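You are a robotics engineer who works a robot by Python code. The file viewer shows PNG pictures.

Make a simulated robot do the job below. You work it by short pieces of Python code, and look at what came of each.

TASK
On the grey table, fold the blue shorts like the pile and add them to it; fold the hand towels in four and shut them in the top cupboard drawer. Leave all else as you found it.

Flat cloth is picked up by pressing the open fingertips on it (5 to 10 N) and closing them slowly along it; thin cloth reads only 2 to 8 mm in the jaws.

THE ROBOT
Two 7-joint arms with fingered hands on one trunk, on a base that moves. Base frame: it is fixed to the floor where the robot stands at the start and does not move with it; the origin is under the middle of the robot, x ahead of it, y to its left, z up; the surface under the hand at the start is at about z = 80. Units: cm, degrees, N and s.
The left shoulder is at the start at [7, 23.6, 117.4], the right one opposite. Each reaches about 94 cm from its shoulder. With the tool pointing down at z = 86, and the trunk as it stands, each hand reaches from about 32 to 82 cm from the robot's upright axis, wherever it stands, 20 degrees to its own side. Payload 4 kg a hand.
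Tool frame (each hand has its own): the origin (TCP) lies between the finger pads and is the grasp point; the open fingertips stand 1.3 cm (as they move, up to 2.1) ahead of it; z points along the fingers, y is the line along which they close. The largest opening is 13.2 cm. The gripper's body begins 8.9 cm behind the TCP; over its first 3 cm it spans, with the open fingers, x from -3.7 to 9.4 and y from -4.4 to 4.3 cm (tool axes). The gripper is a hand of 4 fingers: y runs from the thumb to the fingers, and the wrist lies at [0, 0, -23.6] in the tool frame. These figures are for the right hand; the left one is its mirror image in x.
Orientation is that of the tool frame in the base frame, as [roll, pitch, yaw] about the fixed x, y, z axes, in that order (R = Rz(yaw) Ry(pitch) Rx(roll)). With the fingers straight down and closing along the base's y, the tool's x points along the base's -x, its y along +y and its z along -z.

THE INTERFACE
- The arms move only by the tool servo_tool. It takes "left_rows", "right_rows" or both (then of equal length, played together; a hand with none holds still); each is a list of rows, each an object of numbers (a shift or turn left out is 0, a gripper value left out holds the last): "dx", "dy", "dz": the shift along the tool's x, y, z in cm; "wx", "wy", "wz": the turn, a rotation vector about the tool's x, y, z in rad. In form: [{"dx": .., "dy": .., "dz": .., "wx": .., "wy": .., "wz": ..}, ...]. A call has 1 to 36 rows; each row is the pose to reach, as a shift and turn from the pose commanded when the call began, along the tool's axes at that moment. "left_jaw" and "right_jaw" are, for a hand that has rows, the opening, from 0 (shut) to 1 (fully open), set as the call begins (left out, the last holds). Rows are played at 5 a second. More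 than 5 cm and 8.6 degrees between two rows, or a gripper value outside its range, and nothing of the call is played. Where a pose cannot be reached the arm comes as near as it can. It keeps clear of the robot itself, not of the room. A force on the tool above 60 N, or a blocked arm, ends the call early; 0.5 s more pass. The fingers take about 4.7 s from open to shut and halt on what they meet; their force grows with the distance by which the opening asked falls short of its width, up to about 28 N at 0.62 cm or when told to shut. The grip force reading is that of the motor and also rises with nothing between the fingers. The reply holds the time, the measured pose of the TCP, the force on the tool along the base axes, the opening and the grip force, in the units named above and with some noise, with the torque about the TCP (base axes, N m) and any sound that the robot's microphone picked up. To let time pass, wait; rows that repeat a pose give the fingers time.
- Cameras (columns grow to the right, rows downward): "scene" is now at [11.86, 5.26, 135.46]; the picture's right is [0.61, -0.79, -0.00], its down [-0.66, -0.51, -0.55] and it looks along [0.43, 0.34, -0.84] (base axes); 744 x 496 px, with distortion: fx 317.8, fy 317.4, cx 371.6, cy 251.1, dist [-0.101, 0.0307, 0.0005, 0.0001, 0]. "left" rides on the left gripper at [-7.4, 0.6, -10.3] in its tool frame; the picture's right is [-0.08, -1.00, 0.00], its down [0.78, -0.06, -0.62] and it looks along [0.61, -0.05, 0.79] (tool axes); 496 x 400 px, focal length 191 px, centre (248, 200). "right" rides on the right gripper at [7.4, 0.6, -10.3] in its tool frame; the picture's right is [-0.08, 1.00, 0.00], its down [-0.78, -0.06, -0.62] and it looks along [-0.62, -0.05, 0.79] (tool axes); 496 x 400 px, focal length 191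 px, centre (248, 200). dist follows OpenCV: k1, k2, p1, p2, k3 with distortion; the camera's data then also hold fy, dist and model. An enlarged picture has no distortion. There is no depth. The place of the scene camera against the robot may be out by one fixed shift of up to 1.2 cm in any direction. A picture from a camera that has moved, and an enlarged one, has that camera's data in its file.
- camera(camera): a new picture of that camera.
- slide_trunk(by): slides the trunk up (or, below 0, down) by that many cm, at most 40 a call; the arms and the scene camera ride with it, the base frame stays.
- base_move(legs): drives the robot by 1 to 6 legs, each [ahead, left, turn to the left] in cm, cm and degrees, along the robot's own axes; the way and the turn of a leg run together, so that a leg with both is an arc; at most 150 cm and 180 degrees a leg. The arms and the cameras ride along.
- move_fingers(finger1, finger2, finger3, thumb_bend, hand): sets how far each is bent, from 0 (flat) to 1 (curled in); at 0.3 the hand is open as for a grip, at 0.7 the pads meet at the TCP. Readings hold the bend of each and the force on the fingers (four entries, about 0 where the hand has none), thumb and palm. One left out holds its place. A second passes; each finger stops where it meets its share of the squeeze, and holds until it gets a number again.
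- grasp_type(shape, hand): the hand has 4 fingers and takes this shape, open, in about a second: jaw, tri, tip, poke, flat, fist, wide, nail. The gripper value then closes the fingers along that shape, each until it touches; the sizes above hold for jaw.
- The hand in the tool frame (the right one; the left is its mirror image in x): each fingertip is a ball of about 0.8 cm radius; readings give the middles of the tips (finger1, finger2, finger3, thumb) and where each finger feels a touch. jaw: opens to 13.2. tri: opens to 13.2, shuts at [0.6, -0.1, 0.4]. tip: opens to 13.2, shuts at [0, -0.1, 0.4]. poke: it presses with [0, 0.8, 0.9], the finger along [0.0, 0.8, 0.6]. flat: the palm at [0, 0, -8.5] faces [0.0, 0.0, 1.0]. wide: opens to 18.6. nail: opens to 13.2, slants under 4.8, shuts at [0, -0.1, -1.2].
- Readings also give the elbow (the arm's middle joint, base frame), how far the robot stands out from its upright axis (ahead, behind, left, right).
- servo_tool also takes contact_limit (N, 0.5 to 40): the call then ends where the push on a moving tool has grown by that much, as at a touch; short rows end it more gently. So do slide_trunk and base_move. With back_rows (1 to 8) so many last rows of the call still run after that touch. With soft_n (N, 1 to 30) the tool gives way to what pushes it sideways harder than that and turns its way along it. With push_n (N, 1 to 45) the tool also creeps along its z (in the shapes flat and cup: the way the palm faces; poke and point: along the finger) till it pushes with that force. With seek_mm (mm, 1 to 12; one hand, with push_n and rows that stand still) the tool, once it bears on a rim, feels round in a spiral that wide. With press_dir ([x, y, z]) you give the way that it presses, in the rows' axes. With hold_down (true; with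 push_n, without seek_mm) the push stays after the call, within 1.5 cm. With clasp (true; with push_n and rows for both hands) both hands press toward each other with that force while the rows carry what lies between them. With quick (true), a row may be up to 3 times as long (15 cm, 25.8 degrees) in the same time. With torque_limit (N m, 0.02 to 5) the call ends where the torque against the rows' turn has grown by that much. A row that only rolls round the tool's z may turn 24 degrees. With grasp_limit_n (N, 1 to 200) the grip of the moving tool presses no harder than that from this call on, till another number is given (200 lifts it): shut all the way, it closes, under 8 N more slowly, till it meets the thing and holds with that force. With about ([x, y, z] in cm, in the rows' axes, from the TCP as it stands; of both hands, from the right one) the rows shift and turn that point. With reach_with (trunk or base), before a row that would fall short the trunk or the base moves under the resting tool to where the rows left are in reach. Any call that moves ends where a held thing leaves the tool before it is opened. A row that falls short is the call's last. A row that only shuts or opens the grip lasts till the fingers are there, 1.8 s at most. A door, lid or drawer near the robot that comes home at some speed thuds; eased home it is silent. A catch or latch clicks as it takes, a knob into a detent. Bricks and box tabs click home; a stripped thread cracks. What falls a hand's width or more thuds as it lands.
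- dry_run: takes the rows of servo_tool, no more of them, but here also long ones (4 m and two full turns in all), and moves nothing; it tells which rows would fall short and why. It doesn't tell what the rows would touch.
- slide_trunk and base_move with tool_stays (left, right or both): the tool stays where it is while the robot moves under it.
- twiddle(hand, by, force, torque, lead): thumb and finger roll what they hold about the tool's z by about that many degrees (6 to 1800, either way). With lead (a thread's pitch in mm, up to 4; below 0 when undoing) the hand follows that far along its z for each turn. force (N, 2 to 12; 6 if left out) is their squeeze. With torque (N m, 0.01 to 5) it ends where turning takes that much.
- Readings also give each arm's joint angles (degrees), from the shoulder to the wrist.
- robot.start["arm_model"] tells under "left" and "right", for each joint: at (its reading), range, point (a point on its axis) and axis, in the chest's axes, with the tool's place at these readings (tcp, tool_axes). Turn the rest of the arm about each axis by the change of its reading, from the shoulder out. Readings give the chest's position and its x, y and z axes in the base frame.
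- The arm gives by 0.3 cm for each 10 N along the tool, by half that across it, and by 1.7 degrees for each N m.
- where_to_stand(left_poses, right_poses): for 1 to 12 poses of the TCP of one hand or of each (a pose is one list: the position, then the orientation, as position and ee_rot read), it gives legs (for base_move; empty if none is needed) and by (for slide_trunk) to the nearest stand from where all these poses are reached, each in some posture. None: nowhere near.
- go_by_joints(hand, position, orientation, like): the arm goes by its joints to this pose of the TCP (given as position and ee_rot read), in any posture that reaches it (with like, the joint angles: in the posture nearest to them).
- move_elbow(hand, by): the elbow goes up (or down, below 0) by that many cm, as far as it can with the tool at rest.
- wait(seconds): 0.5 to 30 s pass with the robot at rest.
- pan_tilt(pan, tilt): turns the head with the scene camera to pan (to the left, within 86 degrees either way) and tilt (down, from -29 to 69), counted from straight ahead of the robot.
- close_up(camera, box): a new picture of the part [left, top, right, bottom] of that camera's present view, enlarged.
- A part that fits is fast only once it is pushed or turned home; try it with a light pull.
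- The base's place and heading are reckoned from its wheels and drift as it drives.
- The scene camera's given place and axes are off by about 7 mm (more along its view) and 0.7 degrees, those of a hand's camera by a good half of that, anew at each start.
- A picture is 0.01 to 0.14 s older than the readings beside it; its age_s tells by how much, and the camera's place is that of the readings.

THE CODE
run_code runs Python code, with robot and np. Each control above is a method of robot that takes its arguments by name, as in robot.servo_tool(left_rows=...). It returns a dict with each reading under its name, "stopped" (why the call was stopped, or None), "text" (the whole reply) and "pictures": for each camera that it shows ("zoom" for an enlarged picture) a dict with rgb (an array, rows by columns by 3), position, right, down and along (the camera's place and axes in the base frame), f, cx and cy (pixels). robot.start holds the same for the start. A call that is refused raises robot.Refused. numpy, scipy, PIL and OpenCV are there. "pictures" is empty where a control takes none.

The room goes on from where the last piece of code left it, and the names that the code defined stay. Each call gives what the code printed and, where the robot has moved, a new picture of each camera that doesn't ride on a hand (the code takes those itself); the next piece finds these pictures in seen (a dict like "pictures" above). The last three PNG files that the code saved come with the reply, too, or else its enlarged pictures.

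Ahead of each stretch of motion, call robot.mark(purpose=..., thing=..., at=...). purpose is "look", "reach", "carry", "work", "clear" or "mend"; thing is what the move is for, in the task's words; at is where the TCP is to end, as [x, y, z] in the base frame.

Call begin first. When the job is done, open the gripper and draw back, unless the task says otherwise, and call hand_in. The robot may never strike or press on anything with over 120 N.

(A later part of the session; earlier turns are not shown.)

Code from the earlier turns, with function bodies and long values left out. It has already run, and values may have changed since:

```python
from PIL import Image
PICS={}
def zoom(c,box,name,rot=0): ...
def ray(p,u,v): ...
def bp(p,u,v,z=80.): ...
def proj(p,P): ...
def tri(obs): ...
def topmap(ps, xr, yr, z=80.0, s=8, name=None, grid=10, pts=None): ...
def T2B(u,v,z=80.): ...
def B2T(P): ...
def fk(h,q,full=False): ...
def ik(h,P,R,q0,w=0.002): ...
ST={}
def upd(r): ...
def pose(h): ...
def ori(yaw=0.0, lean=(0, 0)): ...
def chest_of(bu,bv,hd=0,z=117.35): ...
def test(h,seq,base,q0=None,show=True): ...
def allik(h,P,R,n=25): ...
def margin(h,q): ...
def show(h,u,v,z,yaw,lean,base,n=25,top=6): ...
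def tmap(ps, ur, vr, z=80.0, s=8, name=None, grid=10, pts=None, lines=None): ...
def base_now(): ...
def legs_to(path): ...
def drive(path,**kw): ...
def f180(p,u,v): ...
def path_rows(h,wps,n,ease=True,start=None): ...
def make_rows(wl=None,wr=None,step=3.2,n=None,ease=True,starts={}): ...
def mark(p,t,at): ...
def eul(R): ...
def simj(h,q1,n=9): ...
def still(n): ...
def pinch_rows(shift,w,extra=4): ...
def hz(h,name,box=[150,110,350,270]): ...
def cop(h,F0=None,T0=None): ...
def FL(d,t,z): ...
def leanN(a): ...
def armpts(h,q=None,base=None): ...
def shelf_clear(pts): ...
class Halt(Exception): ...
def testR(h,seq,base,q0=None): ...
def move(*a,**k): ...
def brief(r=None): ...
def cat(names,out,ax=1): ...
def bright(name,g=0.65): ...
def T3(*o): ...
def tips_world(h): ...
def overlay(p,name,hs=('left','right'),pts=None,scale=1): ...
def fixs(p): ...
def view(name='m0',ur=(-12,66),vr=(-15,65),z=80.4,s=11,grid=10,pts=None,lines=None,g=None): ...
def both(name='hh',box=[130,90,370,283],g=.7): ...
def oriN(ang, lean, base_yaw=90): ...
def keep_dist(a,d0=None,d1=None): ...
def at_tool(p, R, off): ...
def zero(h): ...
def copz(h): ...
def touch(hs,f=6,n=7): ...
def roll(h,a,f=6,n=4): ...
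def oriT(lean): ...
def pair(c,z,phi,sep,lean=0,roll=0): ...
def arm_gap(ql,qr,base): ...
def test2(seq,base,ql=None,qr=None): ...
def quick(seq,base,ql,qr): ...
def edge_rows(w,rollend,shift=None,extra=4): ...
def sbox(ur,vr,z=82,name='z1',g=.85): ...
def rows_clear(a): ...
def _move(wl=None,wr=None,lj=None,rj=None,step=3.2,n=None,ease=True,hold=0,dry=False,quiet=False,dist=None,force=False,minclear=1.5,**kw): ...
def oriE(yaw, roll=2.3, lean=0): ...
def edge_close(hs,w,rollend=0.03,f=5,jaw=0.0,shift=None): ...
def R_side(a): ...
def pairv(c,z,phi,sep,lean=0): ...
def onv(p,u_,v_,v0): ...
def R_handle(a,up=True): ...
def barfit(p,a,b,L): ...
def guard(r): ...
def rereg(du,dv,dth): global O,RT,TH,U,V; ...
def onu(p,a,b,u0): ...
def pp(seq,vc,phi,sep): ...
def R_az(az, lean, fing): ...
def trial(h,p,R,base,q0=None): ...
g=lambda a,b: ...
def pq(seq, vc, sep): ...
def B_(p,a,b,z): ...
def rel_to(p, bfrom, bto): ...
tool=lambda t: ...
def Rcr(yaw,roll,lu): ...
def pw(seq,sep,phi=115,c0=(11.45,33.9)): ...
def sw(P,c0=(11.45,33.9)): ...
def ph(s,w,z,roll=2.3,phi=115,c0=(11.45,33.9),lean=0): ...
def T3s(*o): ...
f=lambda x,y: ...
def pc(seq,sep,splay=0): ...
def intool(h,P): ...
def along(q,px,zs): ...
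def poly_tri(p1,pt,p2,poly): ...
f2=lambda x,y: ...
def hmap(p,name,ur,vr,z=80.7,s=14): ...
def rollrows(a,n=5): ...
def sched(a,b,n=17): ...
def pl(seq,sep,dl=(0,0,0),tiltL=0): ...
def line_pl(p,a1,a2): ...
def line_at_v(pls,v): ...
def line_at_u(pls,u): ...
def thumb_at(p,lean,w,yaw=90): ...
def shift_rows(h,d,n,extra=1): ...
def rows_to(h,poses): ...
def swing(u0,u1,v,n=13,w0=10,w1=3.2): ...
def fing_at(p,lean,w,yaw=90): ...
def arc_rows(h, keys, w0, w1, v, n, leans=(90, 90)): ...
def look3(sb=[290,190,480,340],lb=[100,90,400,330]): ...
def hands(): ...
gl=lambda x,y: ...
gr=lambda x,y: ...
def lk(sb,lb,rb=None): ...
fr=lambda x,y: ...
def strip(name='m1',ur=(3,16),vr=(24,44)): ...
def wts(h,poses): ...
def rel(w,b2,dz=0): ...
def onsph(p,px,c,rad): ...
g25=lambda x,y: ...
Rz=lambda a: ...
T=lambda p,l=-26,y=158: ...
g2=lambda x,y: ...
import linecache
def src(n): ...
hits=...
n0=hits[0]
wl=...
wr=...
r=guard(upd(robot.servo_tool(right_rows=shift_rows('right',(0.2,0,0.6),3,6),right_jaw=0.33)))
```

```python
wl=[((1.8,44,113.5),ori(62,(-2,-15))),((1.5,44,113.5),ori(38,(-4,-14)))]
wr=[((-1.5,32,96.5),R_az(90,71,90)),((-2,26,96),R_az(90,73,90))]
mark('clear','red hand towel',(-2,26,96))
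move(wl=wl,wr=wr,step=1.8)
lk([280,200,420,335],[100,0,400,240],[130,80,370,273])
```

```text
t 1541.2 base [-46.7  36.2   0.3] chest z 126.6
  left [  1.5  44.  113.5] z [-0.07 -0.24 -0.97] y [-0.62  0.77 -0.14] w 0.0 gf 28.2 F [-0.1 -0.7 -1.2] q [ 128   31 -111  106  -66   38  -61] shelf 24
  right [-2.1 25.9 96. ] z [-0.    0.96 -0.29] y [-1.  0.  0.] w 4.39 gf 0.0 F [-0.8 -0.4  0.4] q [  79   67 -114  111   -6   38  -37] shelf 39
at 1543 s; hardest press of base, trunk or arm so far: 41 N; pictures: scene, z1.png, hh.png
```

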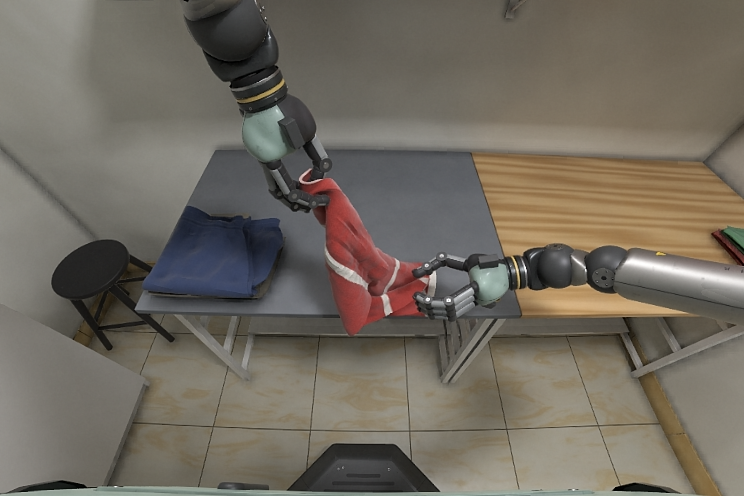

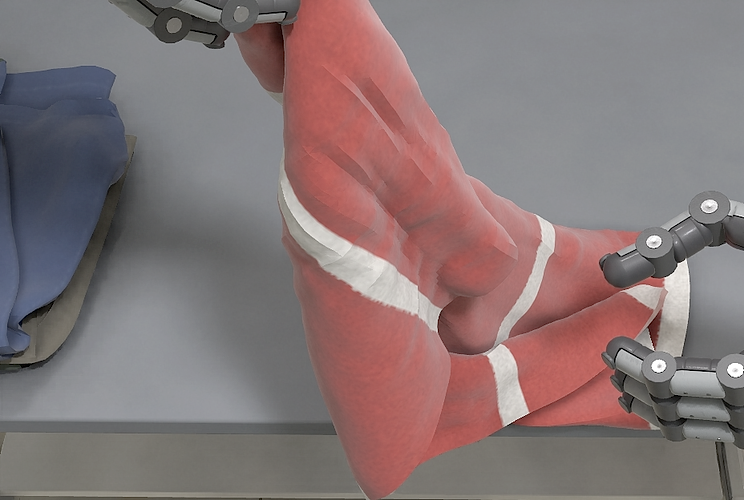

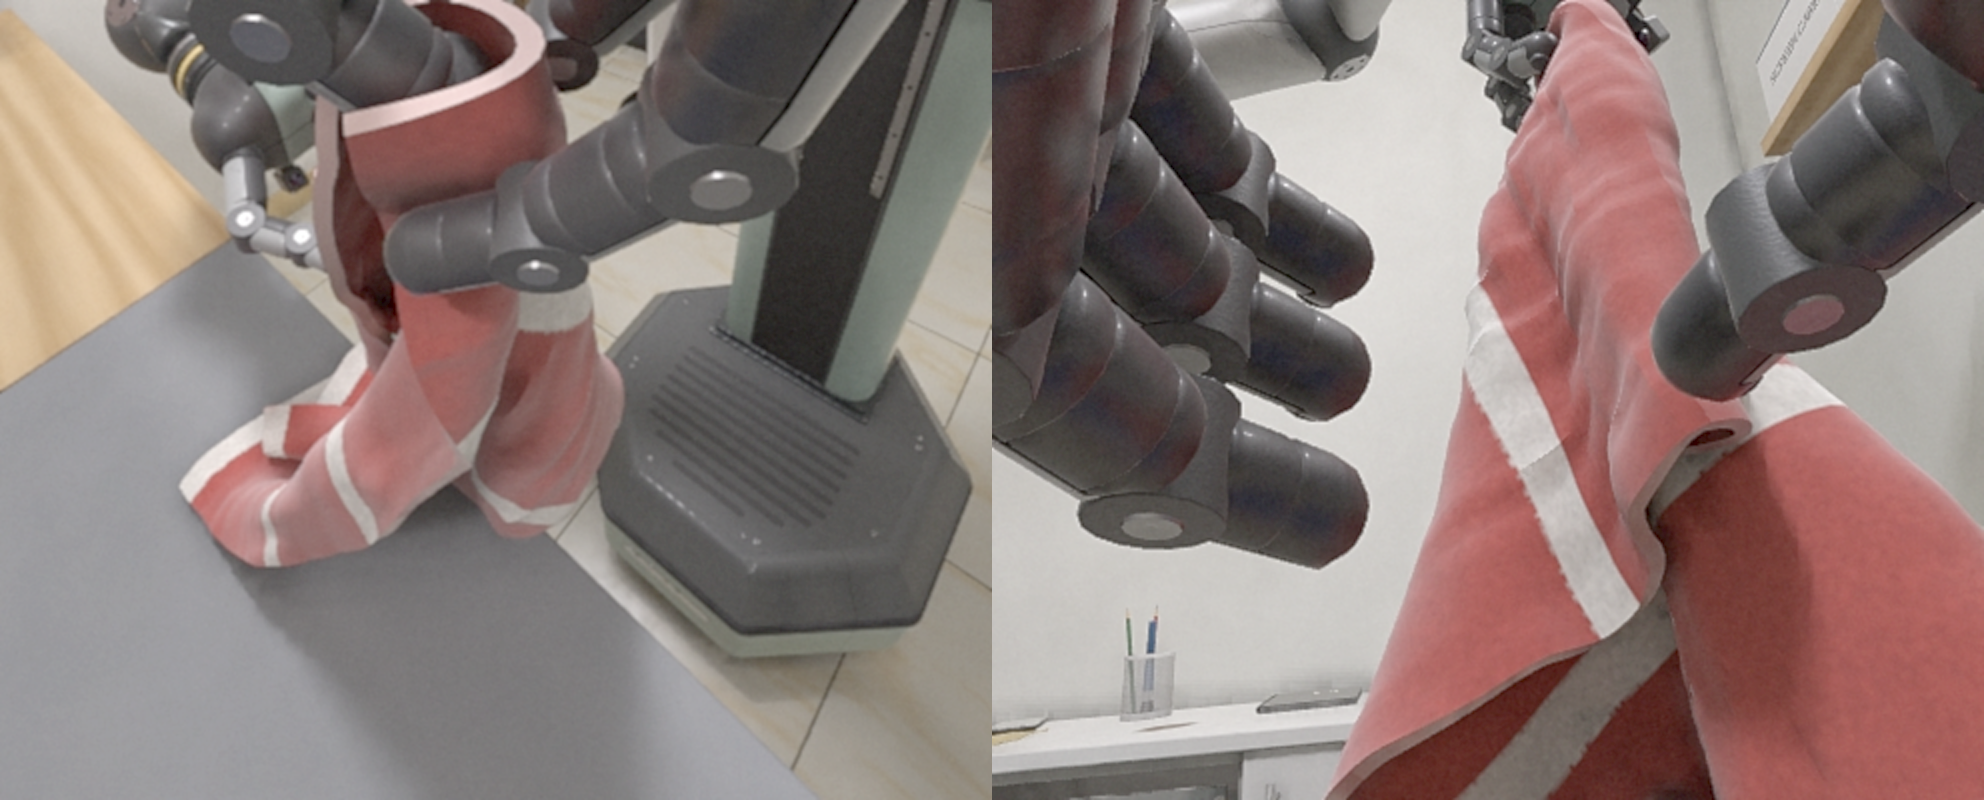

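```python
a=hz('right','hr2',[150,90,250,170]); Image.fromarray(a).resize((992,800),Image.LANCZOS).save('hr.png'); bright('hr',.6)
z2=fixs(zoom('scene',[345,250,405,310],'z2')); PICS['z2']=z2; bright('z2',.7)
b=hz('left','hl2',[270,130,370,210]); Image.fromarray(b).resize((992,800),Image.LANCZOS).save('hl.png'); bright('hl',.5)
```

```text
at 1543 s; hardest press of base, trunk or arm so far: 41 N; pictures: hr.png, z2.png, hl.png
```

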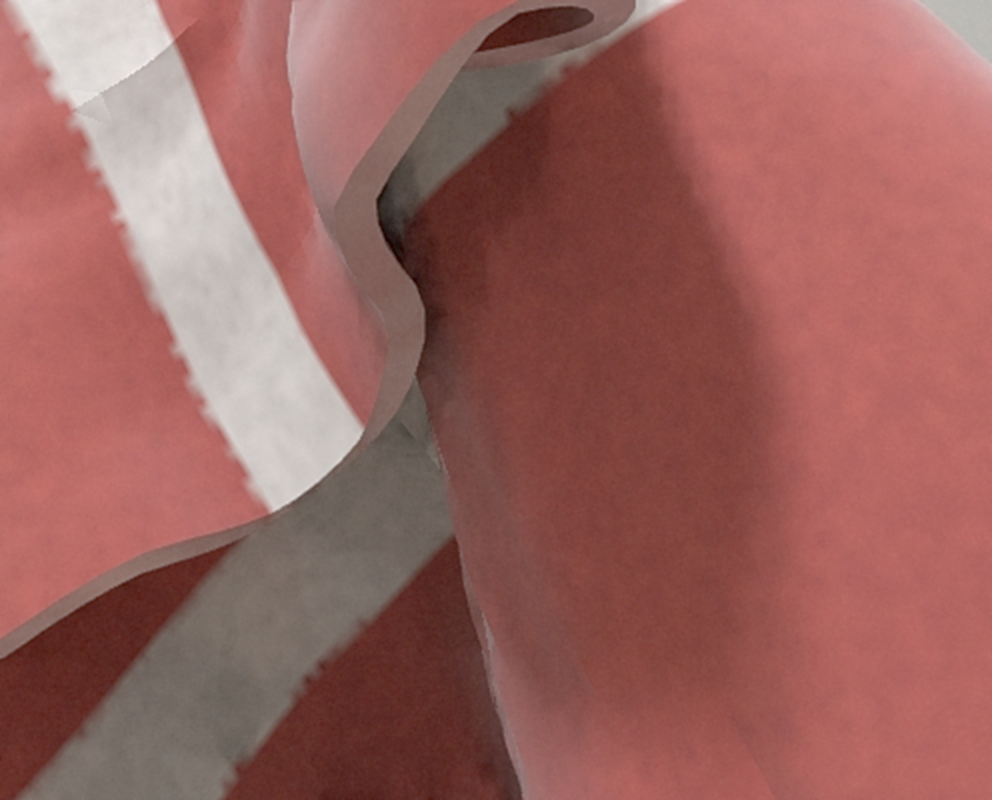

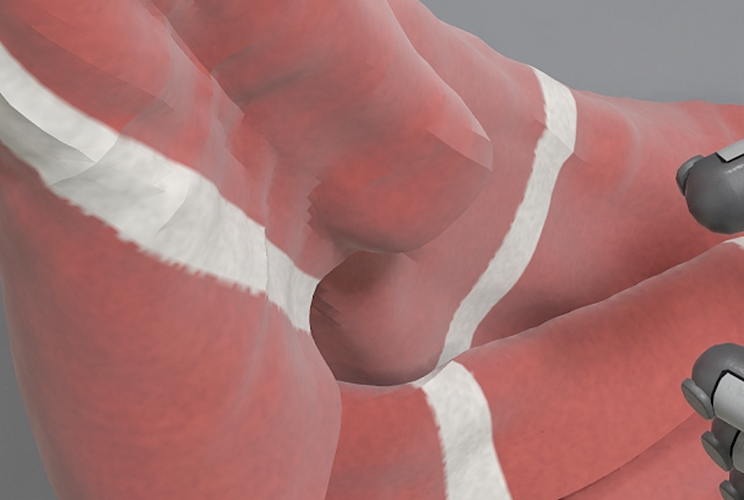

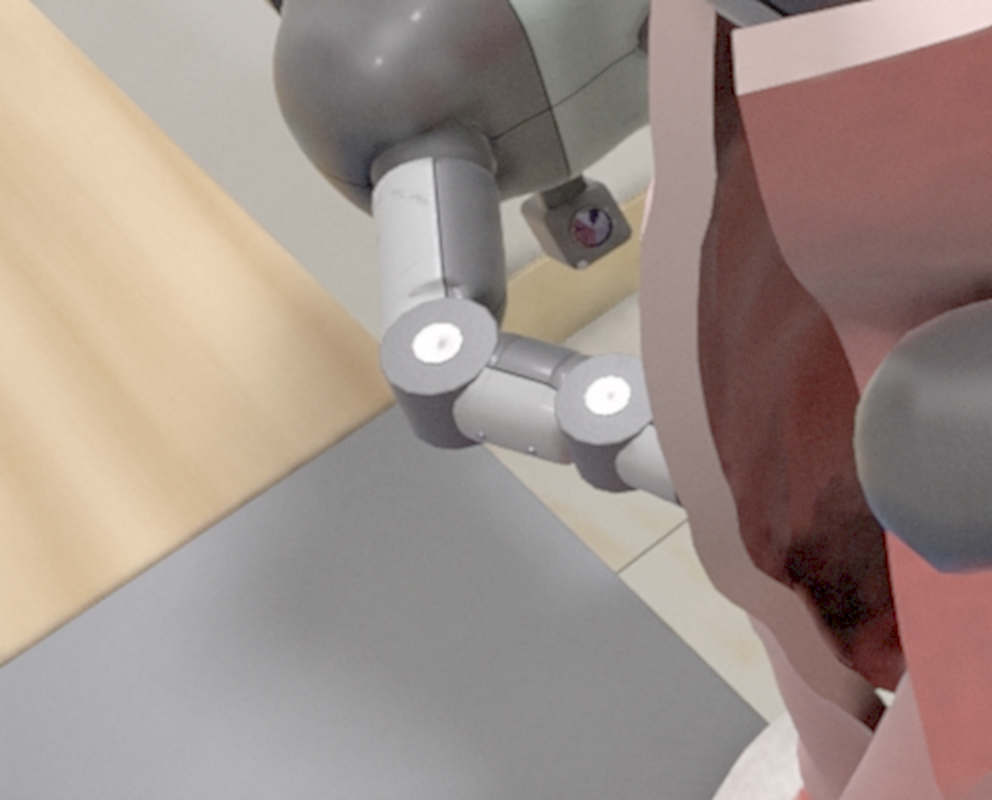

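```python
hr,hl,z1=PICS['hr'],PICS['hl'],PICS['z1']
lo=[(516,250),(505,275),(485,293),(462,295),(445,302),(438,318),(440,335),(450,355),(447,390),(432,440),(410,475),(375,497)]
pts=[]
for q in [(1748,425),(1700,428),(1660,465),(1632,508),(1652,555),(1640,605),(1605,638),(1530,665),(1440,720),(1350,785)]:
    b=poly_tri(hr,gr(*q),z1,lo); pts.append(b[0]); print(q,b)
pts=np.array(pts); print(np.linalg.norm(np.diff(pts,axis=0),axis=1).round(1))
print('stripe',T3((hr,*gr(1640,603)),(z1,441,308)),T3((hr,*gr(1603,638)),(z1,438,332)))
sh=[(365,0),(400,60),(435,120),(465,180),(495,215),(516,250)]
for q in [(1700,240),(1680,150),(1650,70)]: print('S',q,poly_tri(hr,gr(*q),z1,sh))
print('main stripe',poly_tri(hr,gr(1845,405),z1,[(470,175),(510,200),(545,220),(555,228)]))
```

```text
(1748, 425) (array([ 3. , 31.2, 94.9]), 0.69, array([516., 250.]))
(1700, 428) (array([ 2.4, 31.4, 95.2]), 0.28, array([516., 250.]))
(1660, 465) (array([ 1.7, 31.8, 94.7]), 0.0, array([511., 261.]))
(1632, 508) (array([ 1. , 32.4, 93.8]), 0.0, array([499., 280.]))
(1652, 555) (array([ 1.4, 32.7, 92.8]), 0.0, array([493., 286.]))
(1640, 605) (array([ 1.3, 34.6, 91.7]), 0.0, array([458., 297.]))
(1605, 638) (array([ 0.5, 35.6, 91. ]), 0.01, array([439., 316.]))
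(1530, 665) (array([-1.5, 35.1, 90.6]), 0.01, array([448., 352.]))
(1440, 720) (array([-3.7, 35.3, 89.6]), 0.01, array([444., 398.]))
(1350, 785) (array([-6. , 36.3, 88.2]), 0.01, array([426., 450.]))
[0.7 0.9 1.3 1.1 2.2 1.5 2.1 2.4 2.9]
stripe (array([ 1.2, 35.4, 91.6]), array([0.4, 0.4])) (array([ 0.1, 35.6, 90.8]), array([0.4, 0.4]))
S (1700, 240) (array([  4.9,  35.7, 101.9]), 0.01, array([438., 125.]))
S (1680, 150) (array([  5.4,  37.6, 106.2]), 0.01, array([397.,  55.]))
S (1650, 70) (array([  5.1,  38.7, 110.3]), 0.24, array([365.,   0.]))
main stripe (array([ 6.9, 33.8, 95.9]), 0.33, array([470., 175.]))
at 1543 s; hardest press of base, trunk or arm so far: 41 N; pictures: none, as the robot has not moved
```

```python
wl=[((1.5,44,113.5),ori(62,(-3,-14)))]
wr=[((-0.5,26,101),R_az(95,78,90))]
mark('reach','red hand towel',(-0.5,36,102))
move(wl=wl,wr=wr,step=1.2)
lk([280,200,420,335],[100,0,400,240],[130,80,370,273])
```

```text
t 1545.5 base [-46.7  36.2   0.3] chest z 126.6
  left [  1.4  44.1 113.5] z [-0.05 -0.24 -0.97] y [-0.88  0.47 -0.07] w 0.0 gf 28.3 F [-0.1 -0.2 -0.9] q [ 126   32 -107  108  -68   35  -38] shelf 24
  right [ -0.5  26.1 101. ] z [-0.08  0.97 -0.21] y [-1.   -0.08 -0.  ] w 4.39 gf 0.0 F [-0.7 -0.5  0.4] q [  81   66 -110  107   -7   48  -33] shelf 36
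at 1546 s; hardest press of base, trunk or arm so far: 41 N; pictures: scene, z1.png, hh.png
```

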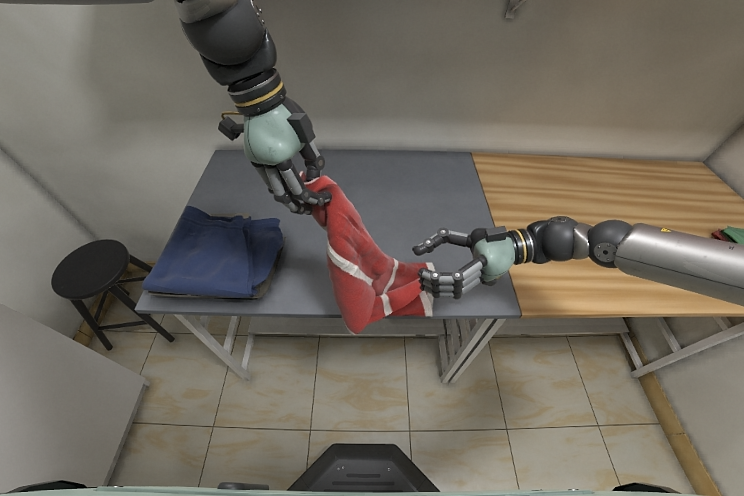

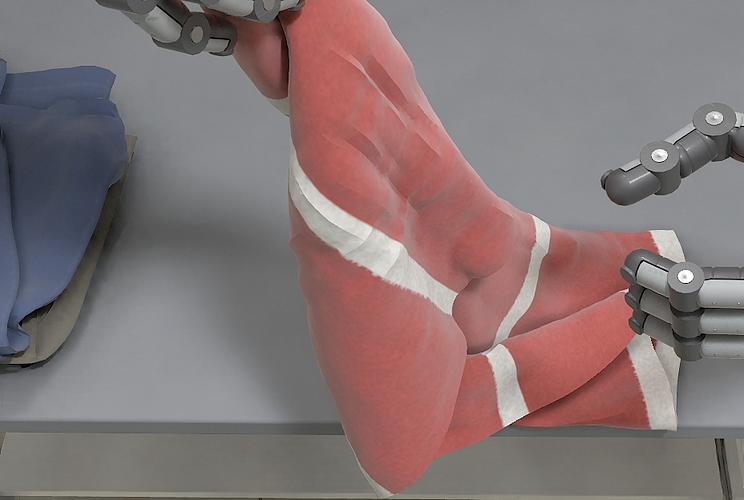

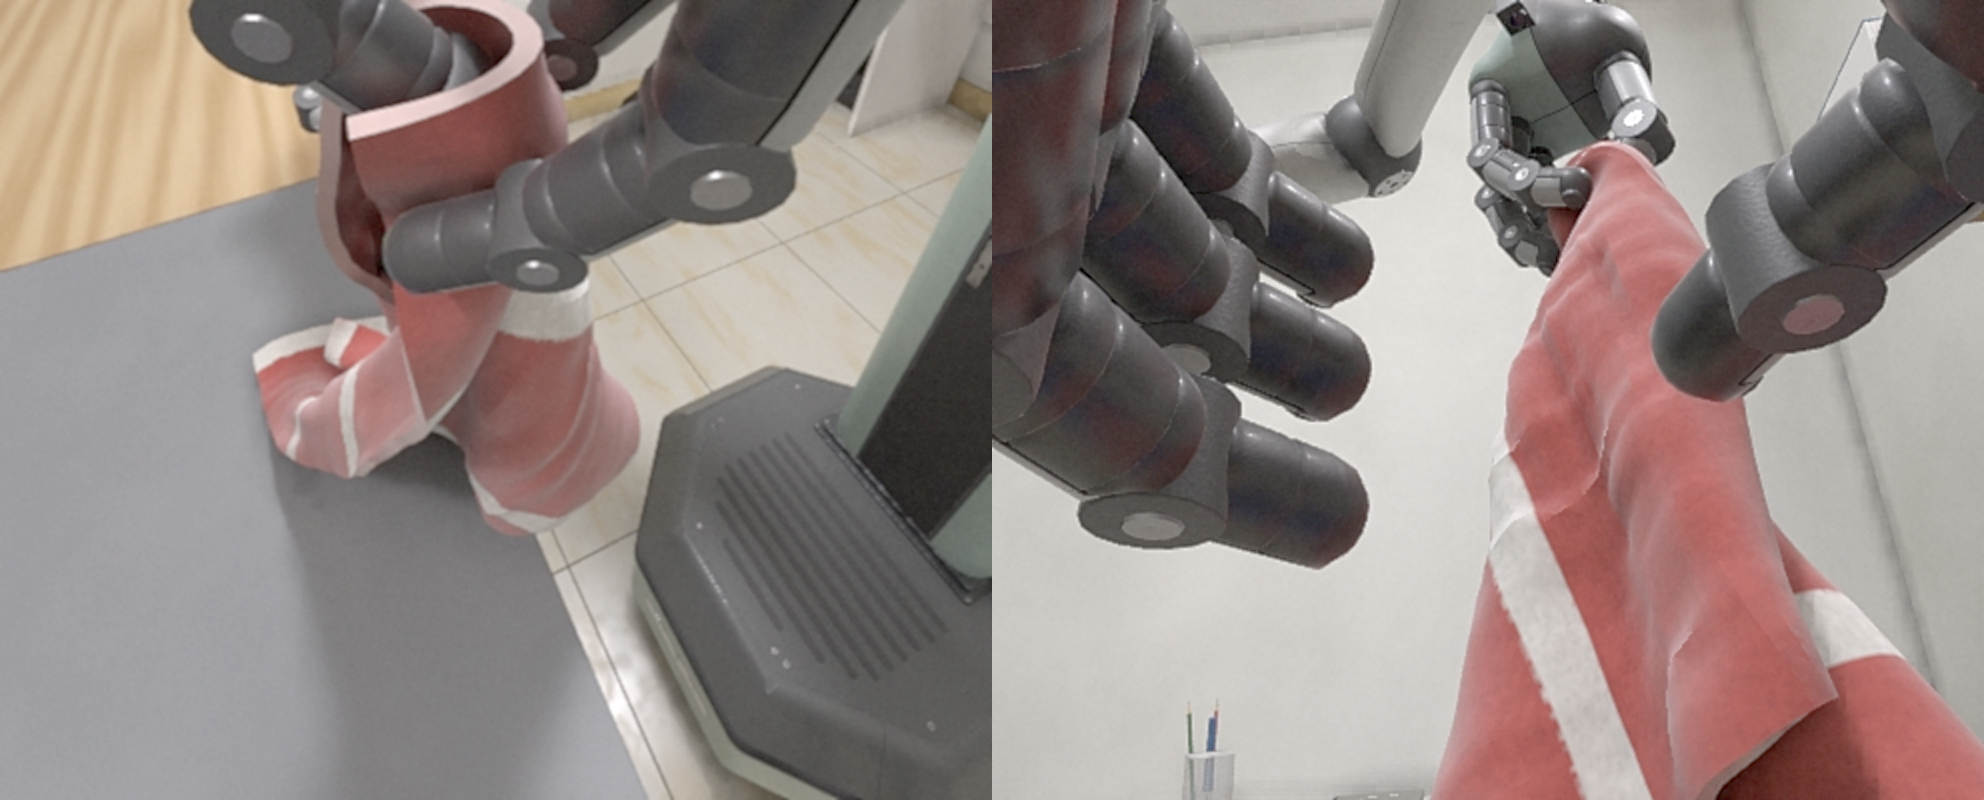

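```python
wl=[((0,42,114.5),ori(20,(-6,-11))),((-2.5,38,115),ori(-22,(-8,-6)))]
wr=[((-4,19,101),R_az(95,78,90))]
move(wl=wl,wr=wr,step=1.8,dry=True)
mark('mend','red hand towel',(-2.5,38,115))
move(wl=wl,wr=wr,step=1.8)
lk([300,190,470,350],[100,0,400,240],[110,50,390,276])
```

```text
dry 28 shelf 23.7 ['every row is in reach']
t 1551.8 base [-46.7  36.2   0.3] chest z 126.7
  left [ -2.4  37.9 115. ] z [-0.14 -0.1  -0.98] y [ 0.36  0.92 -0.15] w 0.0 gf 28.4 F [-0.2 -0.3 -1.3] q [ 136   16 -114  104  -61   48 -110] shelf 26
  right [ -4.   18.9 101. ] z [-0.09  0.97 -0.21] y [-1.   -0.09  0.01] w 4.39 gf 0.0 F [-0.8 -0.4  0.3] q [  83   76 -112  109  -14   56  -40] shelf 38
at 1552 s; hardest press of base, trunk or arm so far: 41 N; pictures: scene, z1.png, hh.png
```

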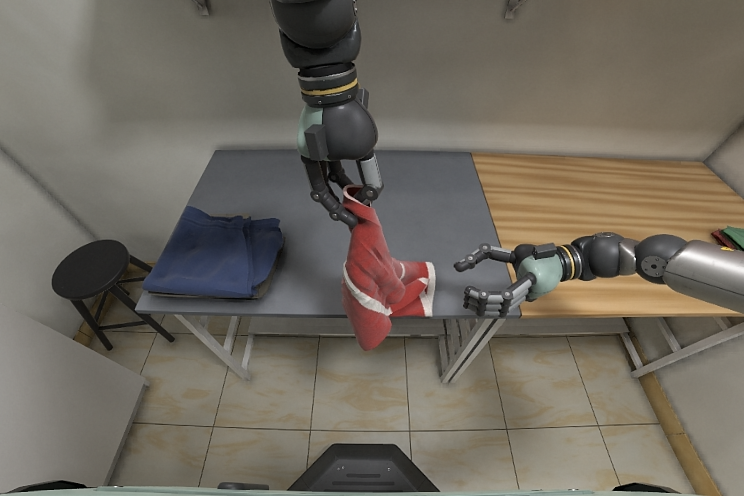

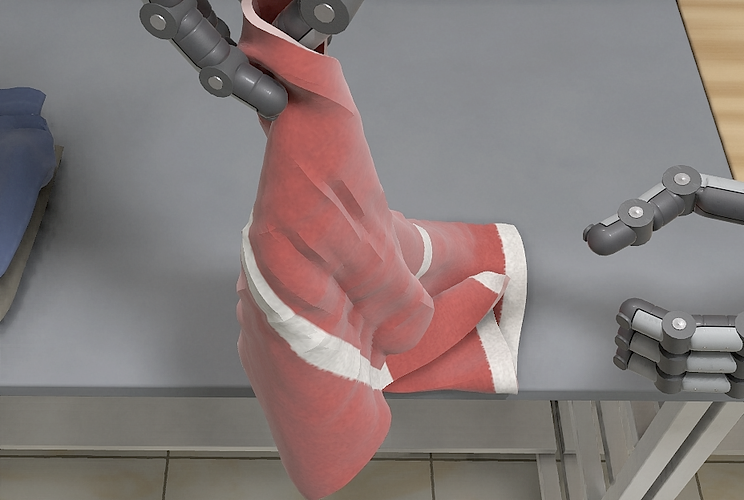

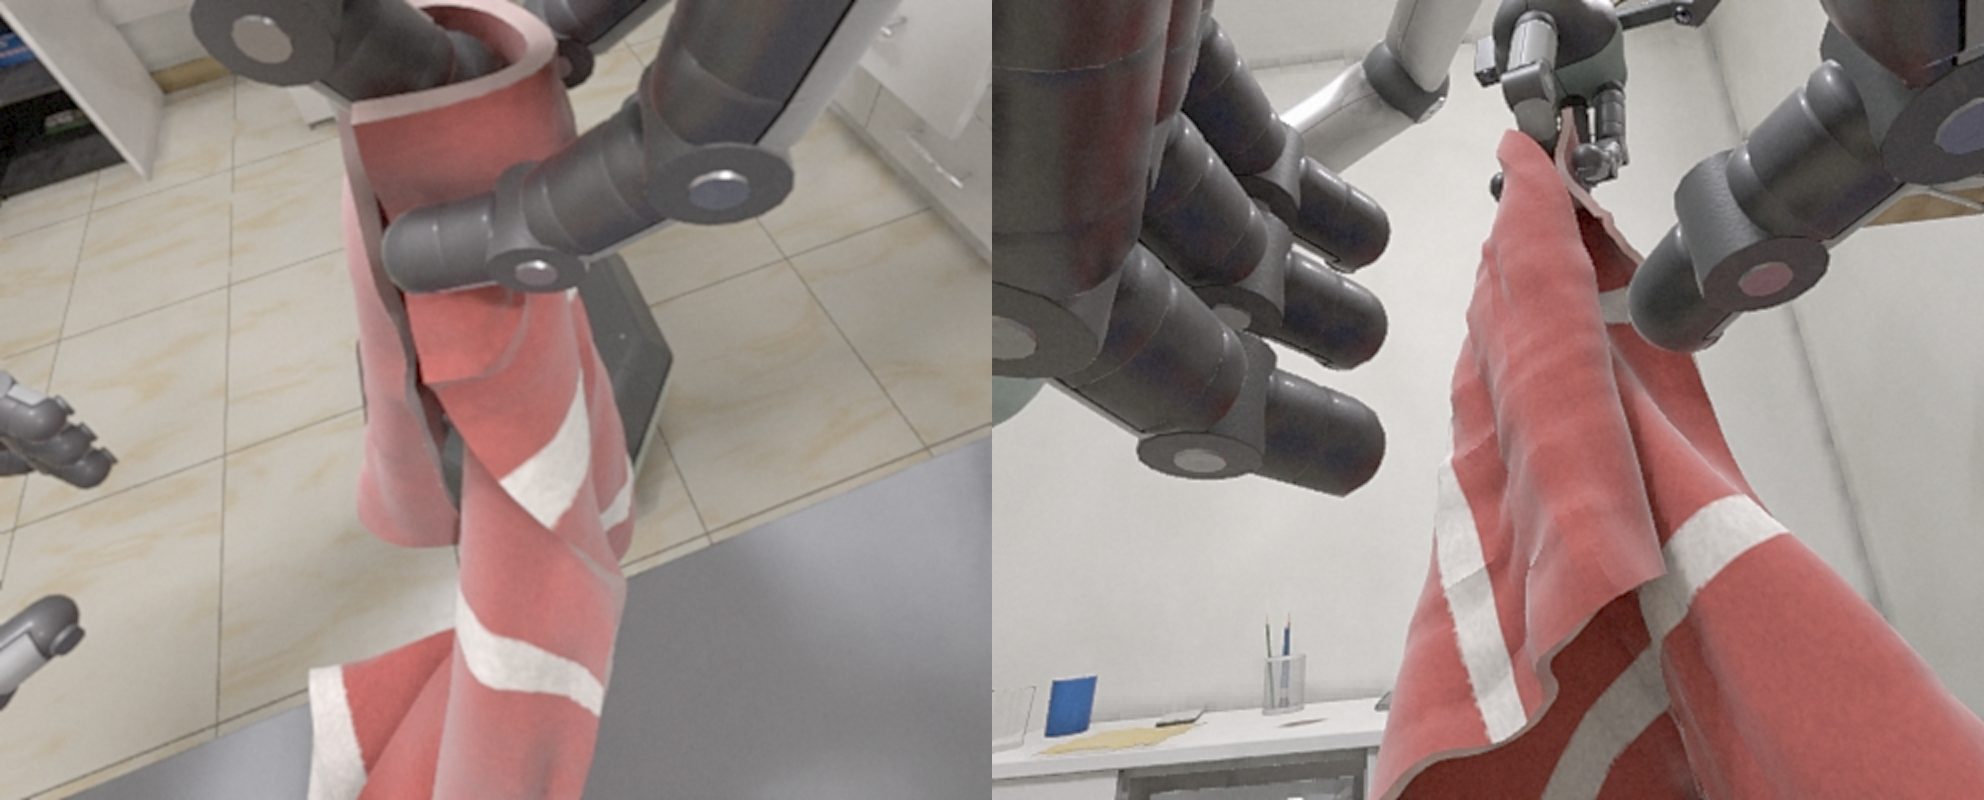

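```python
hr,hl,z1=PICS['hr'],PICS['hl'],PICS['z1']
sil=[gr(*x) for x in [(1520,132),(1555,165),(1580,235),(1598,285),(1612,365),(1635,460),(1655,535),(1664,572)]]
for q in [(350,150),(362,200),(375,255),(392,305),(405,345),(410,400),(428,450),(442,490),(457,520)]: print('rim',q,poly_tri(hl,gl(*q),hr,sil))
ssil=[(338,60),(355,110),(375,170),(395,235),(415,280),(434,305),(430,330),(410,350),(388,355)]
for q in [(343,200),(355,300),(365,400),(360,470),(360,515),(395,546),(455,543)]: print('outer',q,poly_tri(hl,gl(*q),z1,ssil))
print('tip',poly_tri(hr,gr(1664,572),z1,ssil))
for q in [(1630,590),(1590,615),(1545,660),(1555,690),(1525,727),(1492,743)]: print('L',q,poly_tri(hr,gr(*q),z1,ssil+[(383,365),(390,380),(383,390)]))
print('stripe2',T3((hl,*gl(600,690)),(hr,*gr(1745,495))),T3((hl,*gl(598,715)),(hr,*gr(1788,533))))
ms=[gl(*x) for x in [(440,390),(465,445),(460,520),(457,600),(450,670),(435,790)]]
for q in [(1640,395),(1680,450),(1680,530),(1700,590),(1720,700)]: print('body',q,poly_tri(hr,gr(*q),hl,ms))
a=hz('left','hl2',[250,110,350,250]); Image.fromarray(a).resize((992,1389),Image.LANCZOS).save('hl.png') if False else Image.fromarray(a).resize((a.shape[1]*2,a.shape[0]*2),Image.LANCZOS).save('hl.png'); bright('hl',.7)
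b=hz('right','hr2',[160,120,280,260]); Image.fromarray(b).resize((b.shape[1]*2,b.shape[0]*2),Image.LANCZOS).save('hr.png'); bright('hr',.55)
```

```text
rim (350, 150) (array([ -2.3,  35.3, 116.6]), 0.02, array([229., 331.]))
rim (362, 200) (array([ -1.8,  35.2, 115.9]), 0.01, array([223., 325.]))
rim (375, 255) (array([ -1.2,  35.1, 114.9]), 0.02, array([216., 319.]))
rim (392, 305) (array([ -0.9,  35.1, 113.7]), 0.01, array([211., 309.]))
rim (405, 345) (array([ -0.7,  35. , 112.5]), 0.01, array([207., 299.]))
rim (410, 400) (array([ -0.4,  34.5, 110.6]), 0.01, array([202., 284.]))
rim (428, 450) (array([-1.000e-01,  3.440e+01,  1.084e+02]), 0.0, array([195., 264.]))
rim (442, 490) (array([  0. ,  34.1, 105.8]), 0.01, array([188., 236.]))
rim (457, 520) (array([1.000e-01, 3.400e+01, 1.031e+02]), 0.01, array([183., 207.]))
outer (343, 200) (array([ -2.4,  34.7, 115.3]), 0.07, array([338.,  60.]))
outer (355, 300) (array([ -1.6,  34.2, 113.2]), 0.0, array([346.,  83.]))
outer (365, 400) (array([ -1.6,  33.2, 108.9]), 0.0, array([366., 142.]))
outer (360, 470) (array([ -3. ,  30.9, 101.3]), 0.0, array([403., 254.]))
outer (360, 515) (array([-2.8, 29.8, 97.9]), 0.0, array([418., 284.]))
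outer (395, 546) (array([1.000e-01, 3.200e+01, 1.029e+02]), 0.0, array([382., 192.]))
outer (455, 543) (array([  2.5,  34.7, 110.5]), 0.16, array([338.,  60.]))
tip (array([ 0. , 30.2, 96.2]), 0.01, array([406., 259.]))
L (1630, 590) (array([-1.1, 29.7, 95.8]), 0.02, array([415., 280.]))
L (1590, 615) (array([-2.5, 28.7, 95.3]), 0.0, array([432., 303.]))
L (1545, 660) (array([-3.8, 29. , 94.3]), 0.0, array([428., 332.]))
L (1555, 690) (array([-3.6, 29.1, 93.5]), 0.0, array([425., 335.]))
L (1525, 727) (array([-4.7, 31.4, 92.4]), 0.01, array([386., 359.]))
L (1492, 743) (array([-5.7, 31.3, 92.1]), 0.0, array([388., 376.]))
stripe2 (array([ 4.7, 36.5, 98.8]), array([0.1, 0.1])) (array([ 5.5, 36.1, 97.2]), array([0.4, 0.4]))
body (1640, 395) (array([  0.9,  33.8, 102.6]), 0.0, array([266., 121.]))
body (1680, 450) (array([  1.8,  32.9, 100.2]), 0.01, array([267.,  90.]))
body (1680, 530) (array([ 1.2, 32.6, 97.5]), 0.01, array([267.,  93.]))
body (1700, 590) (array([ 1.3, 32.1, 95.6]), 0.01, array([268.,  84.]))
body (1720, 700) (array([ 1.2, 31.5, 92.6]), 0.0, array([269.,  79.]))
at 1552 s; hardest press of base, trunk or arm so far: 41 N; pictures: hl.png, hr.png
```

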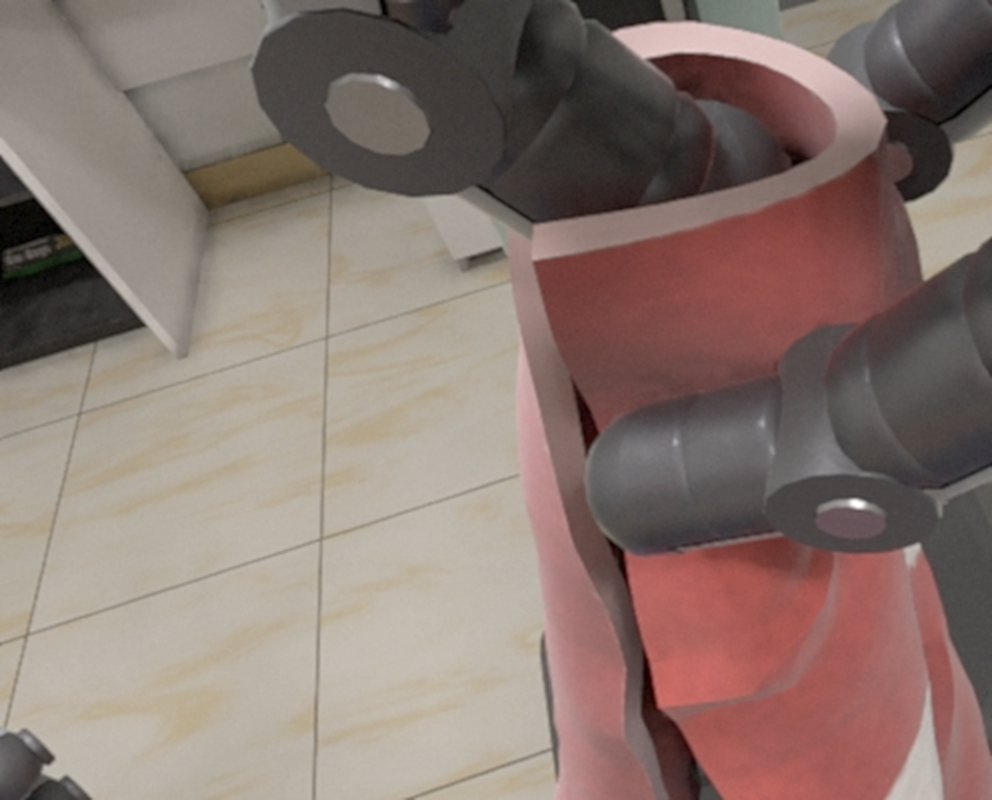

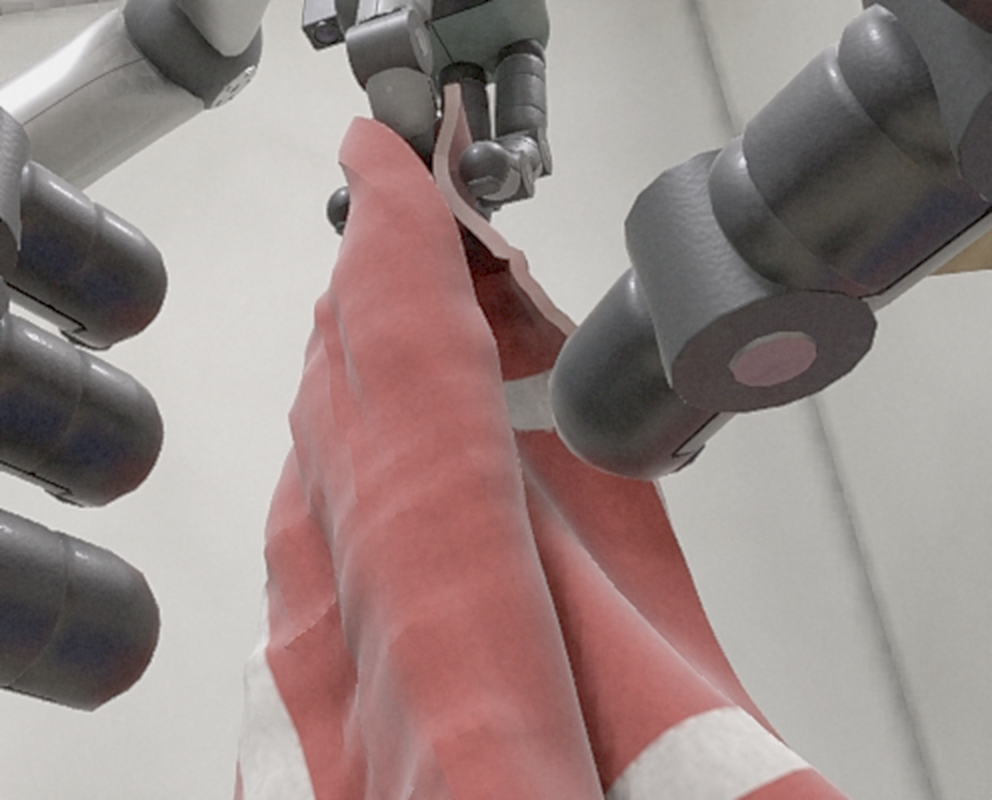

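```python
wr=[((-0.5,25,104.5),R_az(113,77,90)),((0.6,31.6,107.6),R_az(128,76,90))]
move(wr=wr,step=1.6,dry=True)
mark('reach','red hand towel',(-3.5,33,107.6))
move(wr=wr,step=1.6,rj=0.42)
print(ST['right_fingertips'])
lk([320,180,440,300],[220,80,420,280],[110,50,390,276])
```

```text
dry 14 shelf 19.4 ['every row is in reach']
t 1555.3 base [-46.8  36.2   0.3] chest z 126.6
  left [ -2.4  38.  115. ] z [-0.14 -0.1  -0.98] y [ 0.36  0.92 -0.15] w 0.0 gf 28.1 F [-0.2 -0.8 -0.7] q [ 136   16 -114  104  -61   48 -110] shelf 26
  right [  0.6  31.7 107.7] z [-0.6   0.77 -0.24] y [-0.79 -0.61 -0.  ] w 5.51 gf 0.0 F [-0.6 -0.6  0.3] q [  96   39 -115   86  -21   78  -40] shelf 20
[[2.28, 3.44, 0.5], [-0.03, 3.51, 0.52], [-2.28, 3.53, 0.52], [-0.07, -3.59, 0.43]]
at 1555 s; hardest press of base, trunk or arm so far: 41 N; pictures: scene, z1.png, hh.png
```

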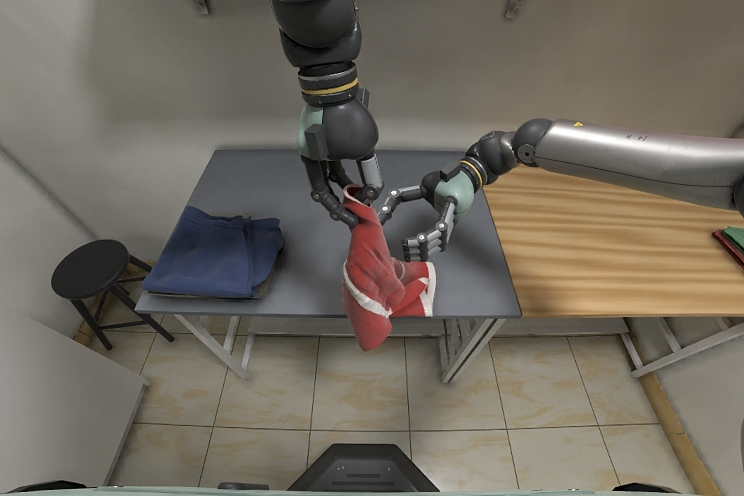

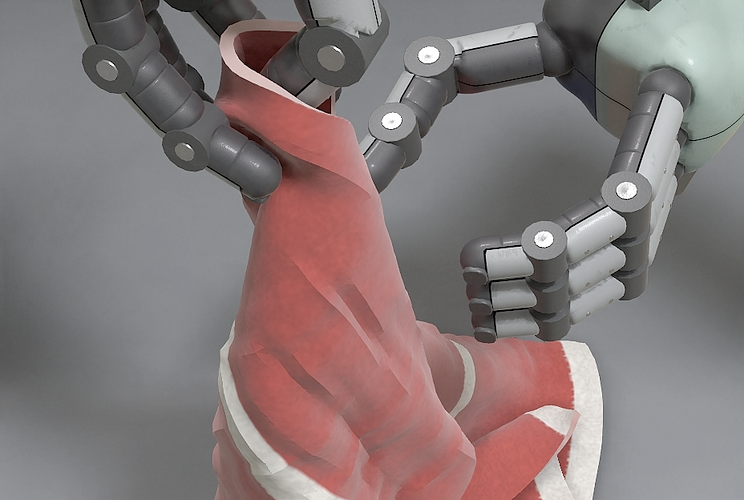

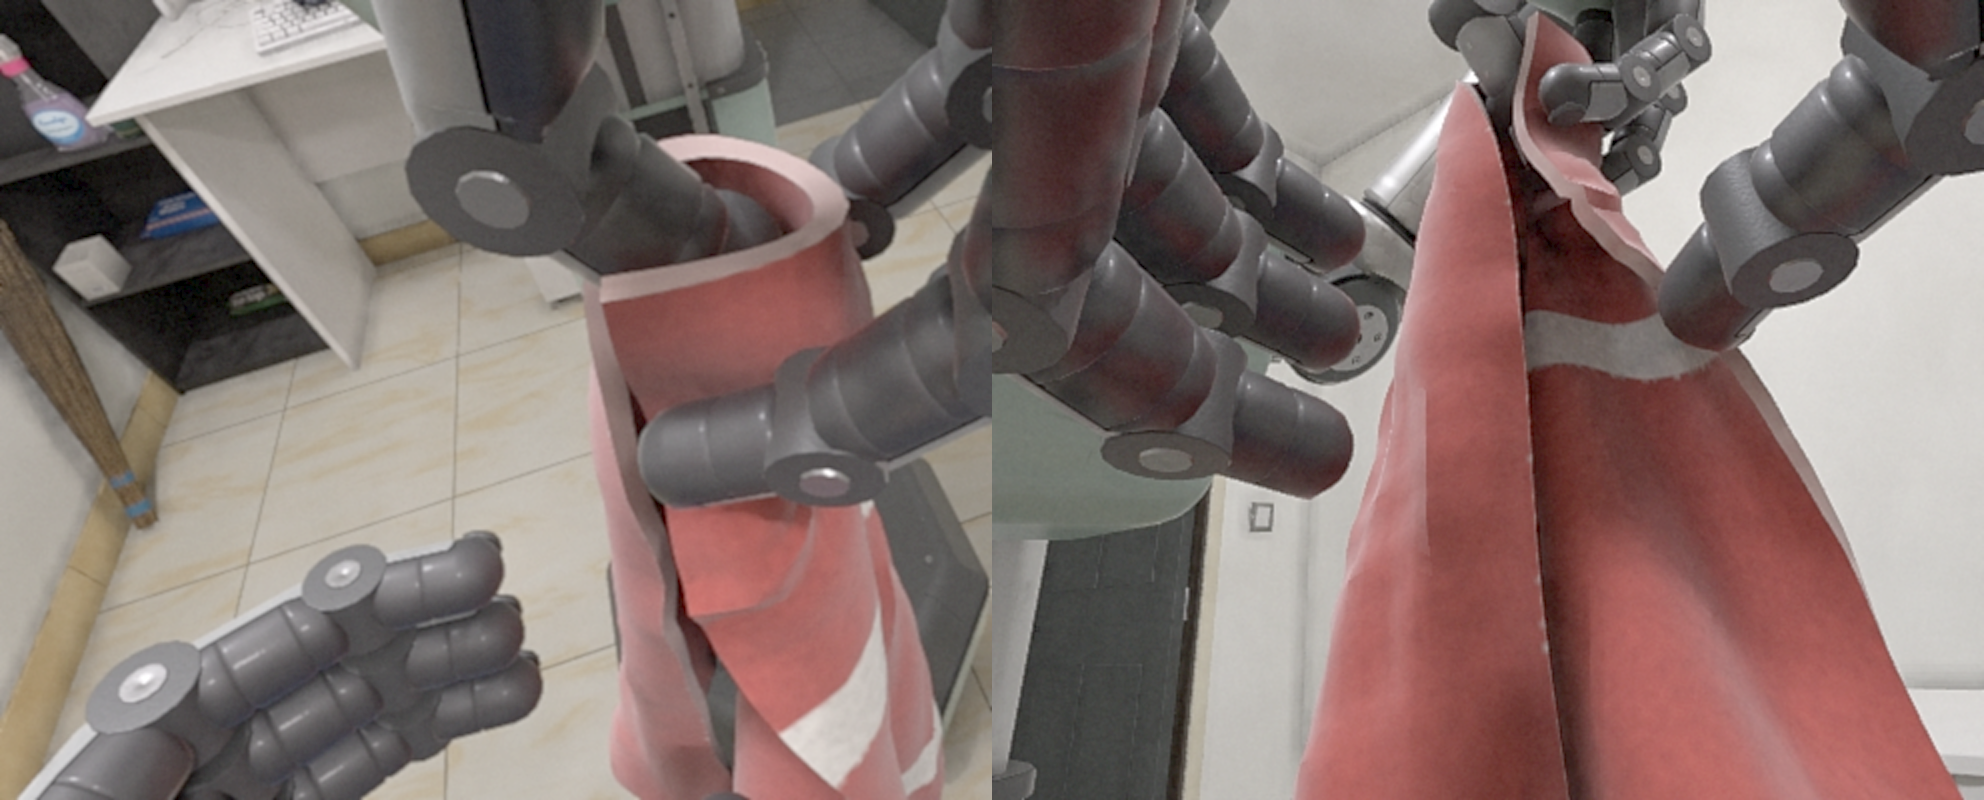

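```python
hrp=hr; hr=PICS['hr']; hl2=PICS['hl']
rimL=[gl(*x) for x in [(607,330),(625,400),(640,470),(660,540),(675,600),(680,640),(700,690),(718,740),(730,775)]]
for q in [(1500,150),(1515,230),(1523,300),(1528,400),(1533,520),(1545,640),(1558,740)]:
    b=poly_tri(hr,gr(*q),hl2,rimL); b2=poly_tri(hr,gr(*q),hrp,sil); print('rim',q,b,intool('right',T2B(*b[0])),b2[0])
print('stripe wall',[poly_tri(hr,gr(*q),hrp,[gr(1600,322),gr(1630,323),gr(1690,330)]) for q in [(1570,365),(1620,375),(1680,378)]])
print('long edge',[poly_tri(hr,gr(*q),hl2,[gl(*x) for x in [(690,615),(735,675),(785,740),(840,790)]]) for q in [(1600,235),(1650,285),(1760,400)]])
p,R=pose('right'); print([B2T(p+R@np.array(t)).round(1) for t in ST['right_fingertips']])
pl_,Rl=pose('left'); print('finger3 seen by left',T3((hl2,*gl(475,570)),(hr,*gr(1320,228))))
```

```text
rim (1500, 150) (array([ -1.3,  35.1, 113.6]), 0.01, array([170., 146.])) [-6.6 -0.7  2.3] [ -0.9  34.5 113.1]
rim (1515, 230) (array([ -0.8,  34.8, 110.8]), 0.0, array([157.,  96.])) [-3.8 -0.9  2.5] [ -0.5  34.2 110.5]
rim (1523, 300) (array([ -0.6,  34.5, 108.8]), 0.0, array([150.,  68.])) [-1.7 -0.8  2.6] [ -0.2  33.8 108.5]
rim (1528, 400) (array([ -0.6,  34.3, 106.4]), 0.01, array([142.,  47.])) [ 0.6 -0.7  3. ] [-1.000e-01  3.350e+01  1.061e+02]
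rim (1533, 520) (array([ -0.6,  34.1, 103.9]), 0.0, array([136.,  28.])) [ 3.1 -0.6  3.5] [-1.000e-01  3.330e+01  1.039e+02]
rim (1545, 640) (array([ -0.5,  33.9, 101.8]), 0.01, array([130.,  13.])) [ 5.2 -0.5  3.8] [  0.   33.1 101.9]
rim (1558, 740) (array([ -0.6,  33.9, 100.4]), 0.24, array([130.,  12.])) [ 6.5 -0.4  4.2] [1.000e-01 3.310e+01 1.005e+02]
stripe wall [(array([ -0. ,  35.5, 106.8]), 0.42, array([191., 238.])), (array([  0.2,  37.4, 107.2]), 0.1, array([191., 238.])), (array([  1.6,  37.5, 107. ]), 0.01, array([176., 238.]))]
long edge [(array([  1. ,  35.7, 110.3]), 0.01, array([118.,  49.])), (array([  1.8,  36.2, 108.9]), 0.01, array([92., 20.])), (array([  2.7,  36.9, 106.2]), 0.85, array([75.,  4.]))]
[array([ -2.1,  29.5, 105.4]), array([ -2.5,  29.9, 107.6]), array([ -2.9,  30.3, 109.8]), array([  3.1,  34.2, 107.7])]
finger3 seen by left (array([ -3.4,  30.8, 110.3]), array([0., 0.]))
at 1555 s; hardest press of base, trunk or arm so far: 41 N; pictures: none, as the robot has not moved
```

```python
R=R_az(128,78,90)
wr=[((-1.2,32.7,106.9),R),((-4.2,32.7,106.8),R)]
move(wr=wr,step=0.9)
lk([320,180,440,300],[220,80,420,280],[110,50,390,276])
```

```text
t 1557.1 base [-46.7  36.2   0.3] chest z 126.6
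  left [ -2.4  37.9 115. ] z [-0.14 -0.1  -0.98] y [ 0.36  0.92 -0.15] w 0.0 gf 28.4 F [-0.1 -0.7 -0.6] q [ 136   16 -114  104  -61   48 -110] shelf 26
  right [ -4.2  32.6 106.8] z [-0.61  0.77 -0.21] y [-0.78 -0.62 -0.  ] w 5.51 gf 0.0 F [-0.5 -0.5  0.5] q [  93   43 -113   96  -21   72  -40] shelf 24
at 1558 s; hardest press of base, trunk or arm so far: 41 N; pictures: scene, z1.png, hh.png
```

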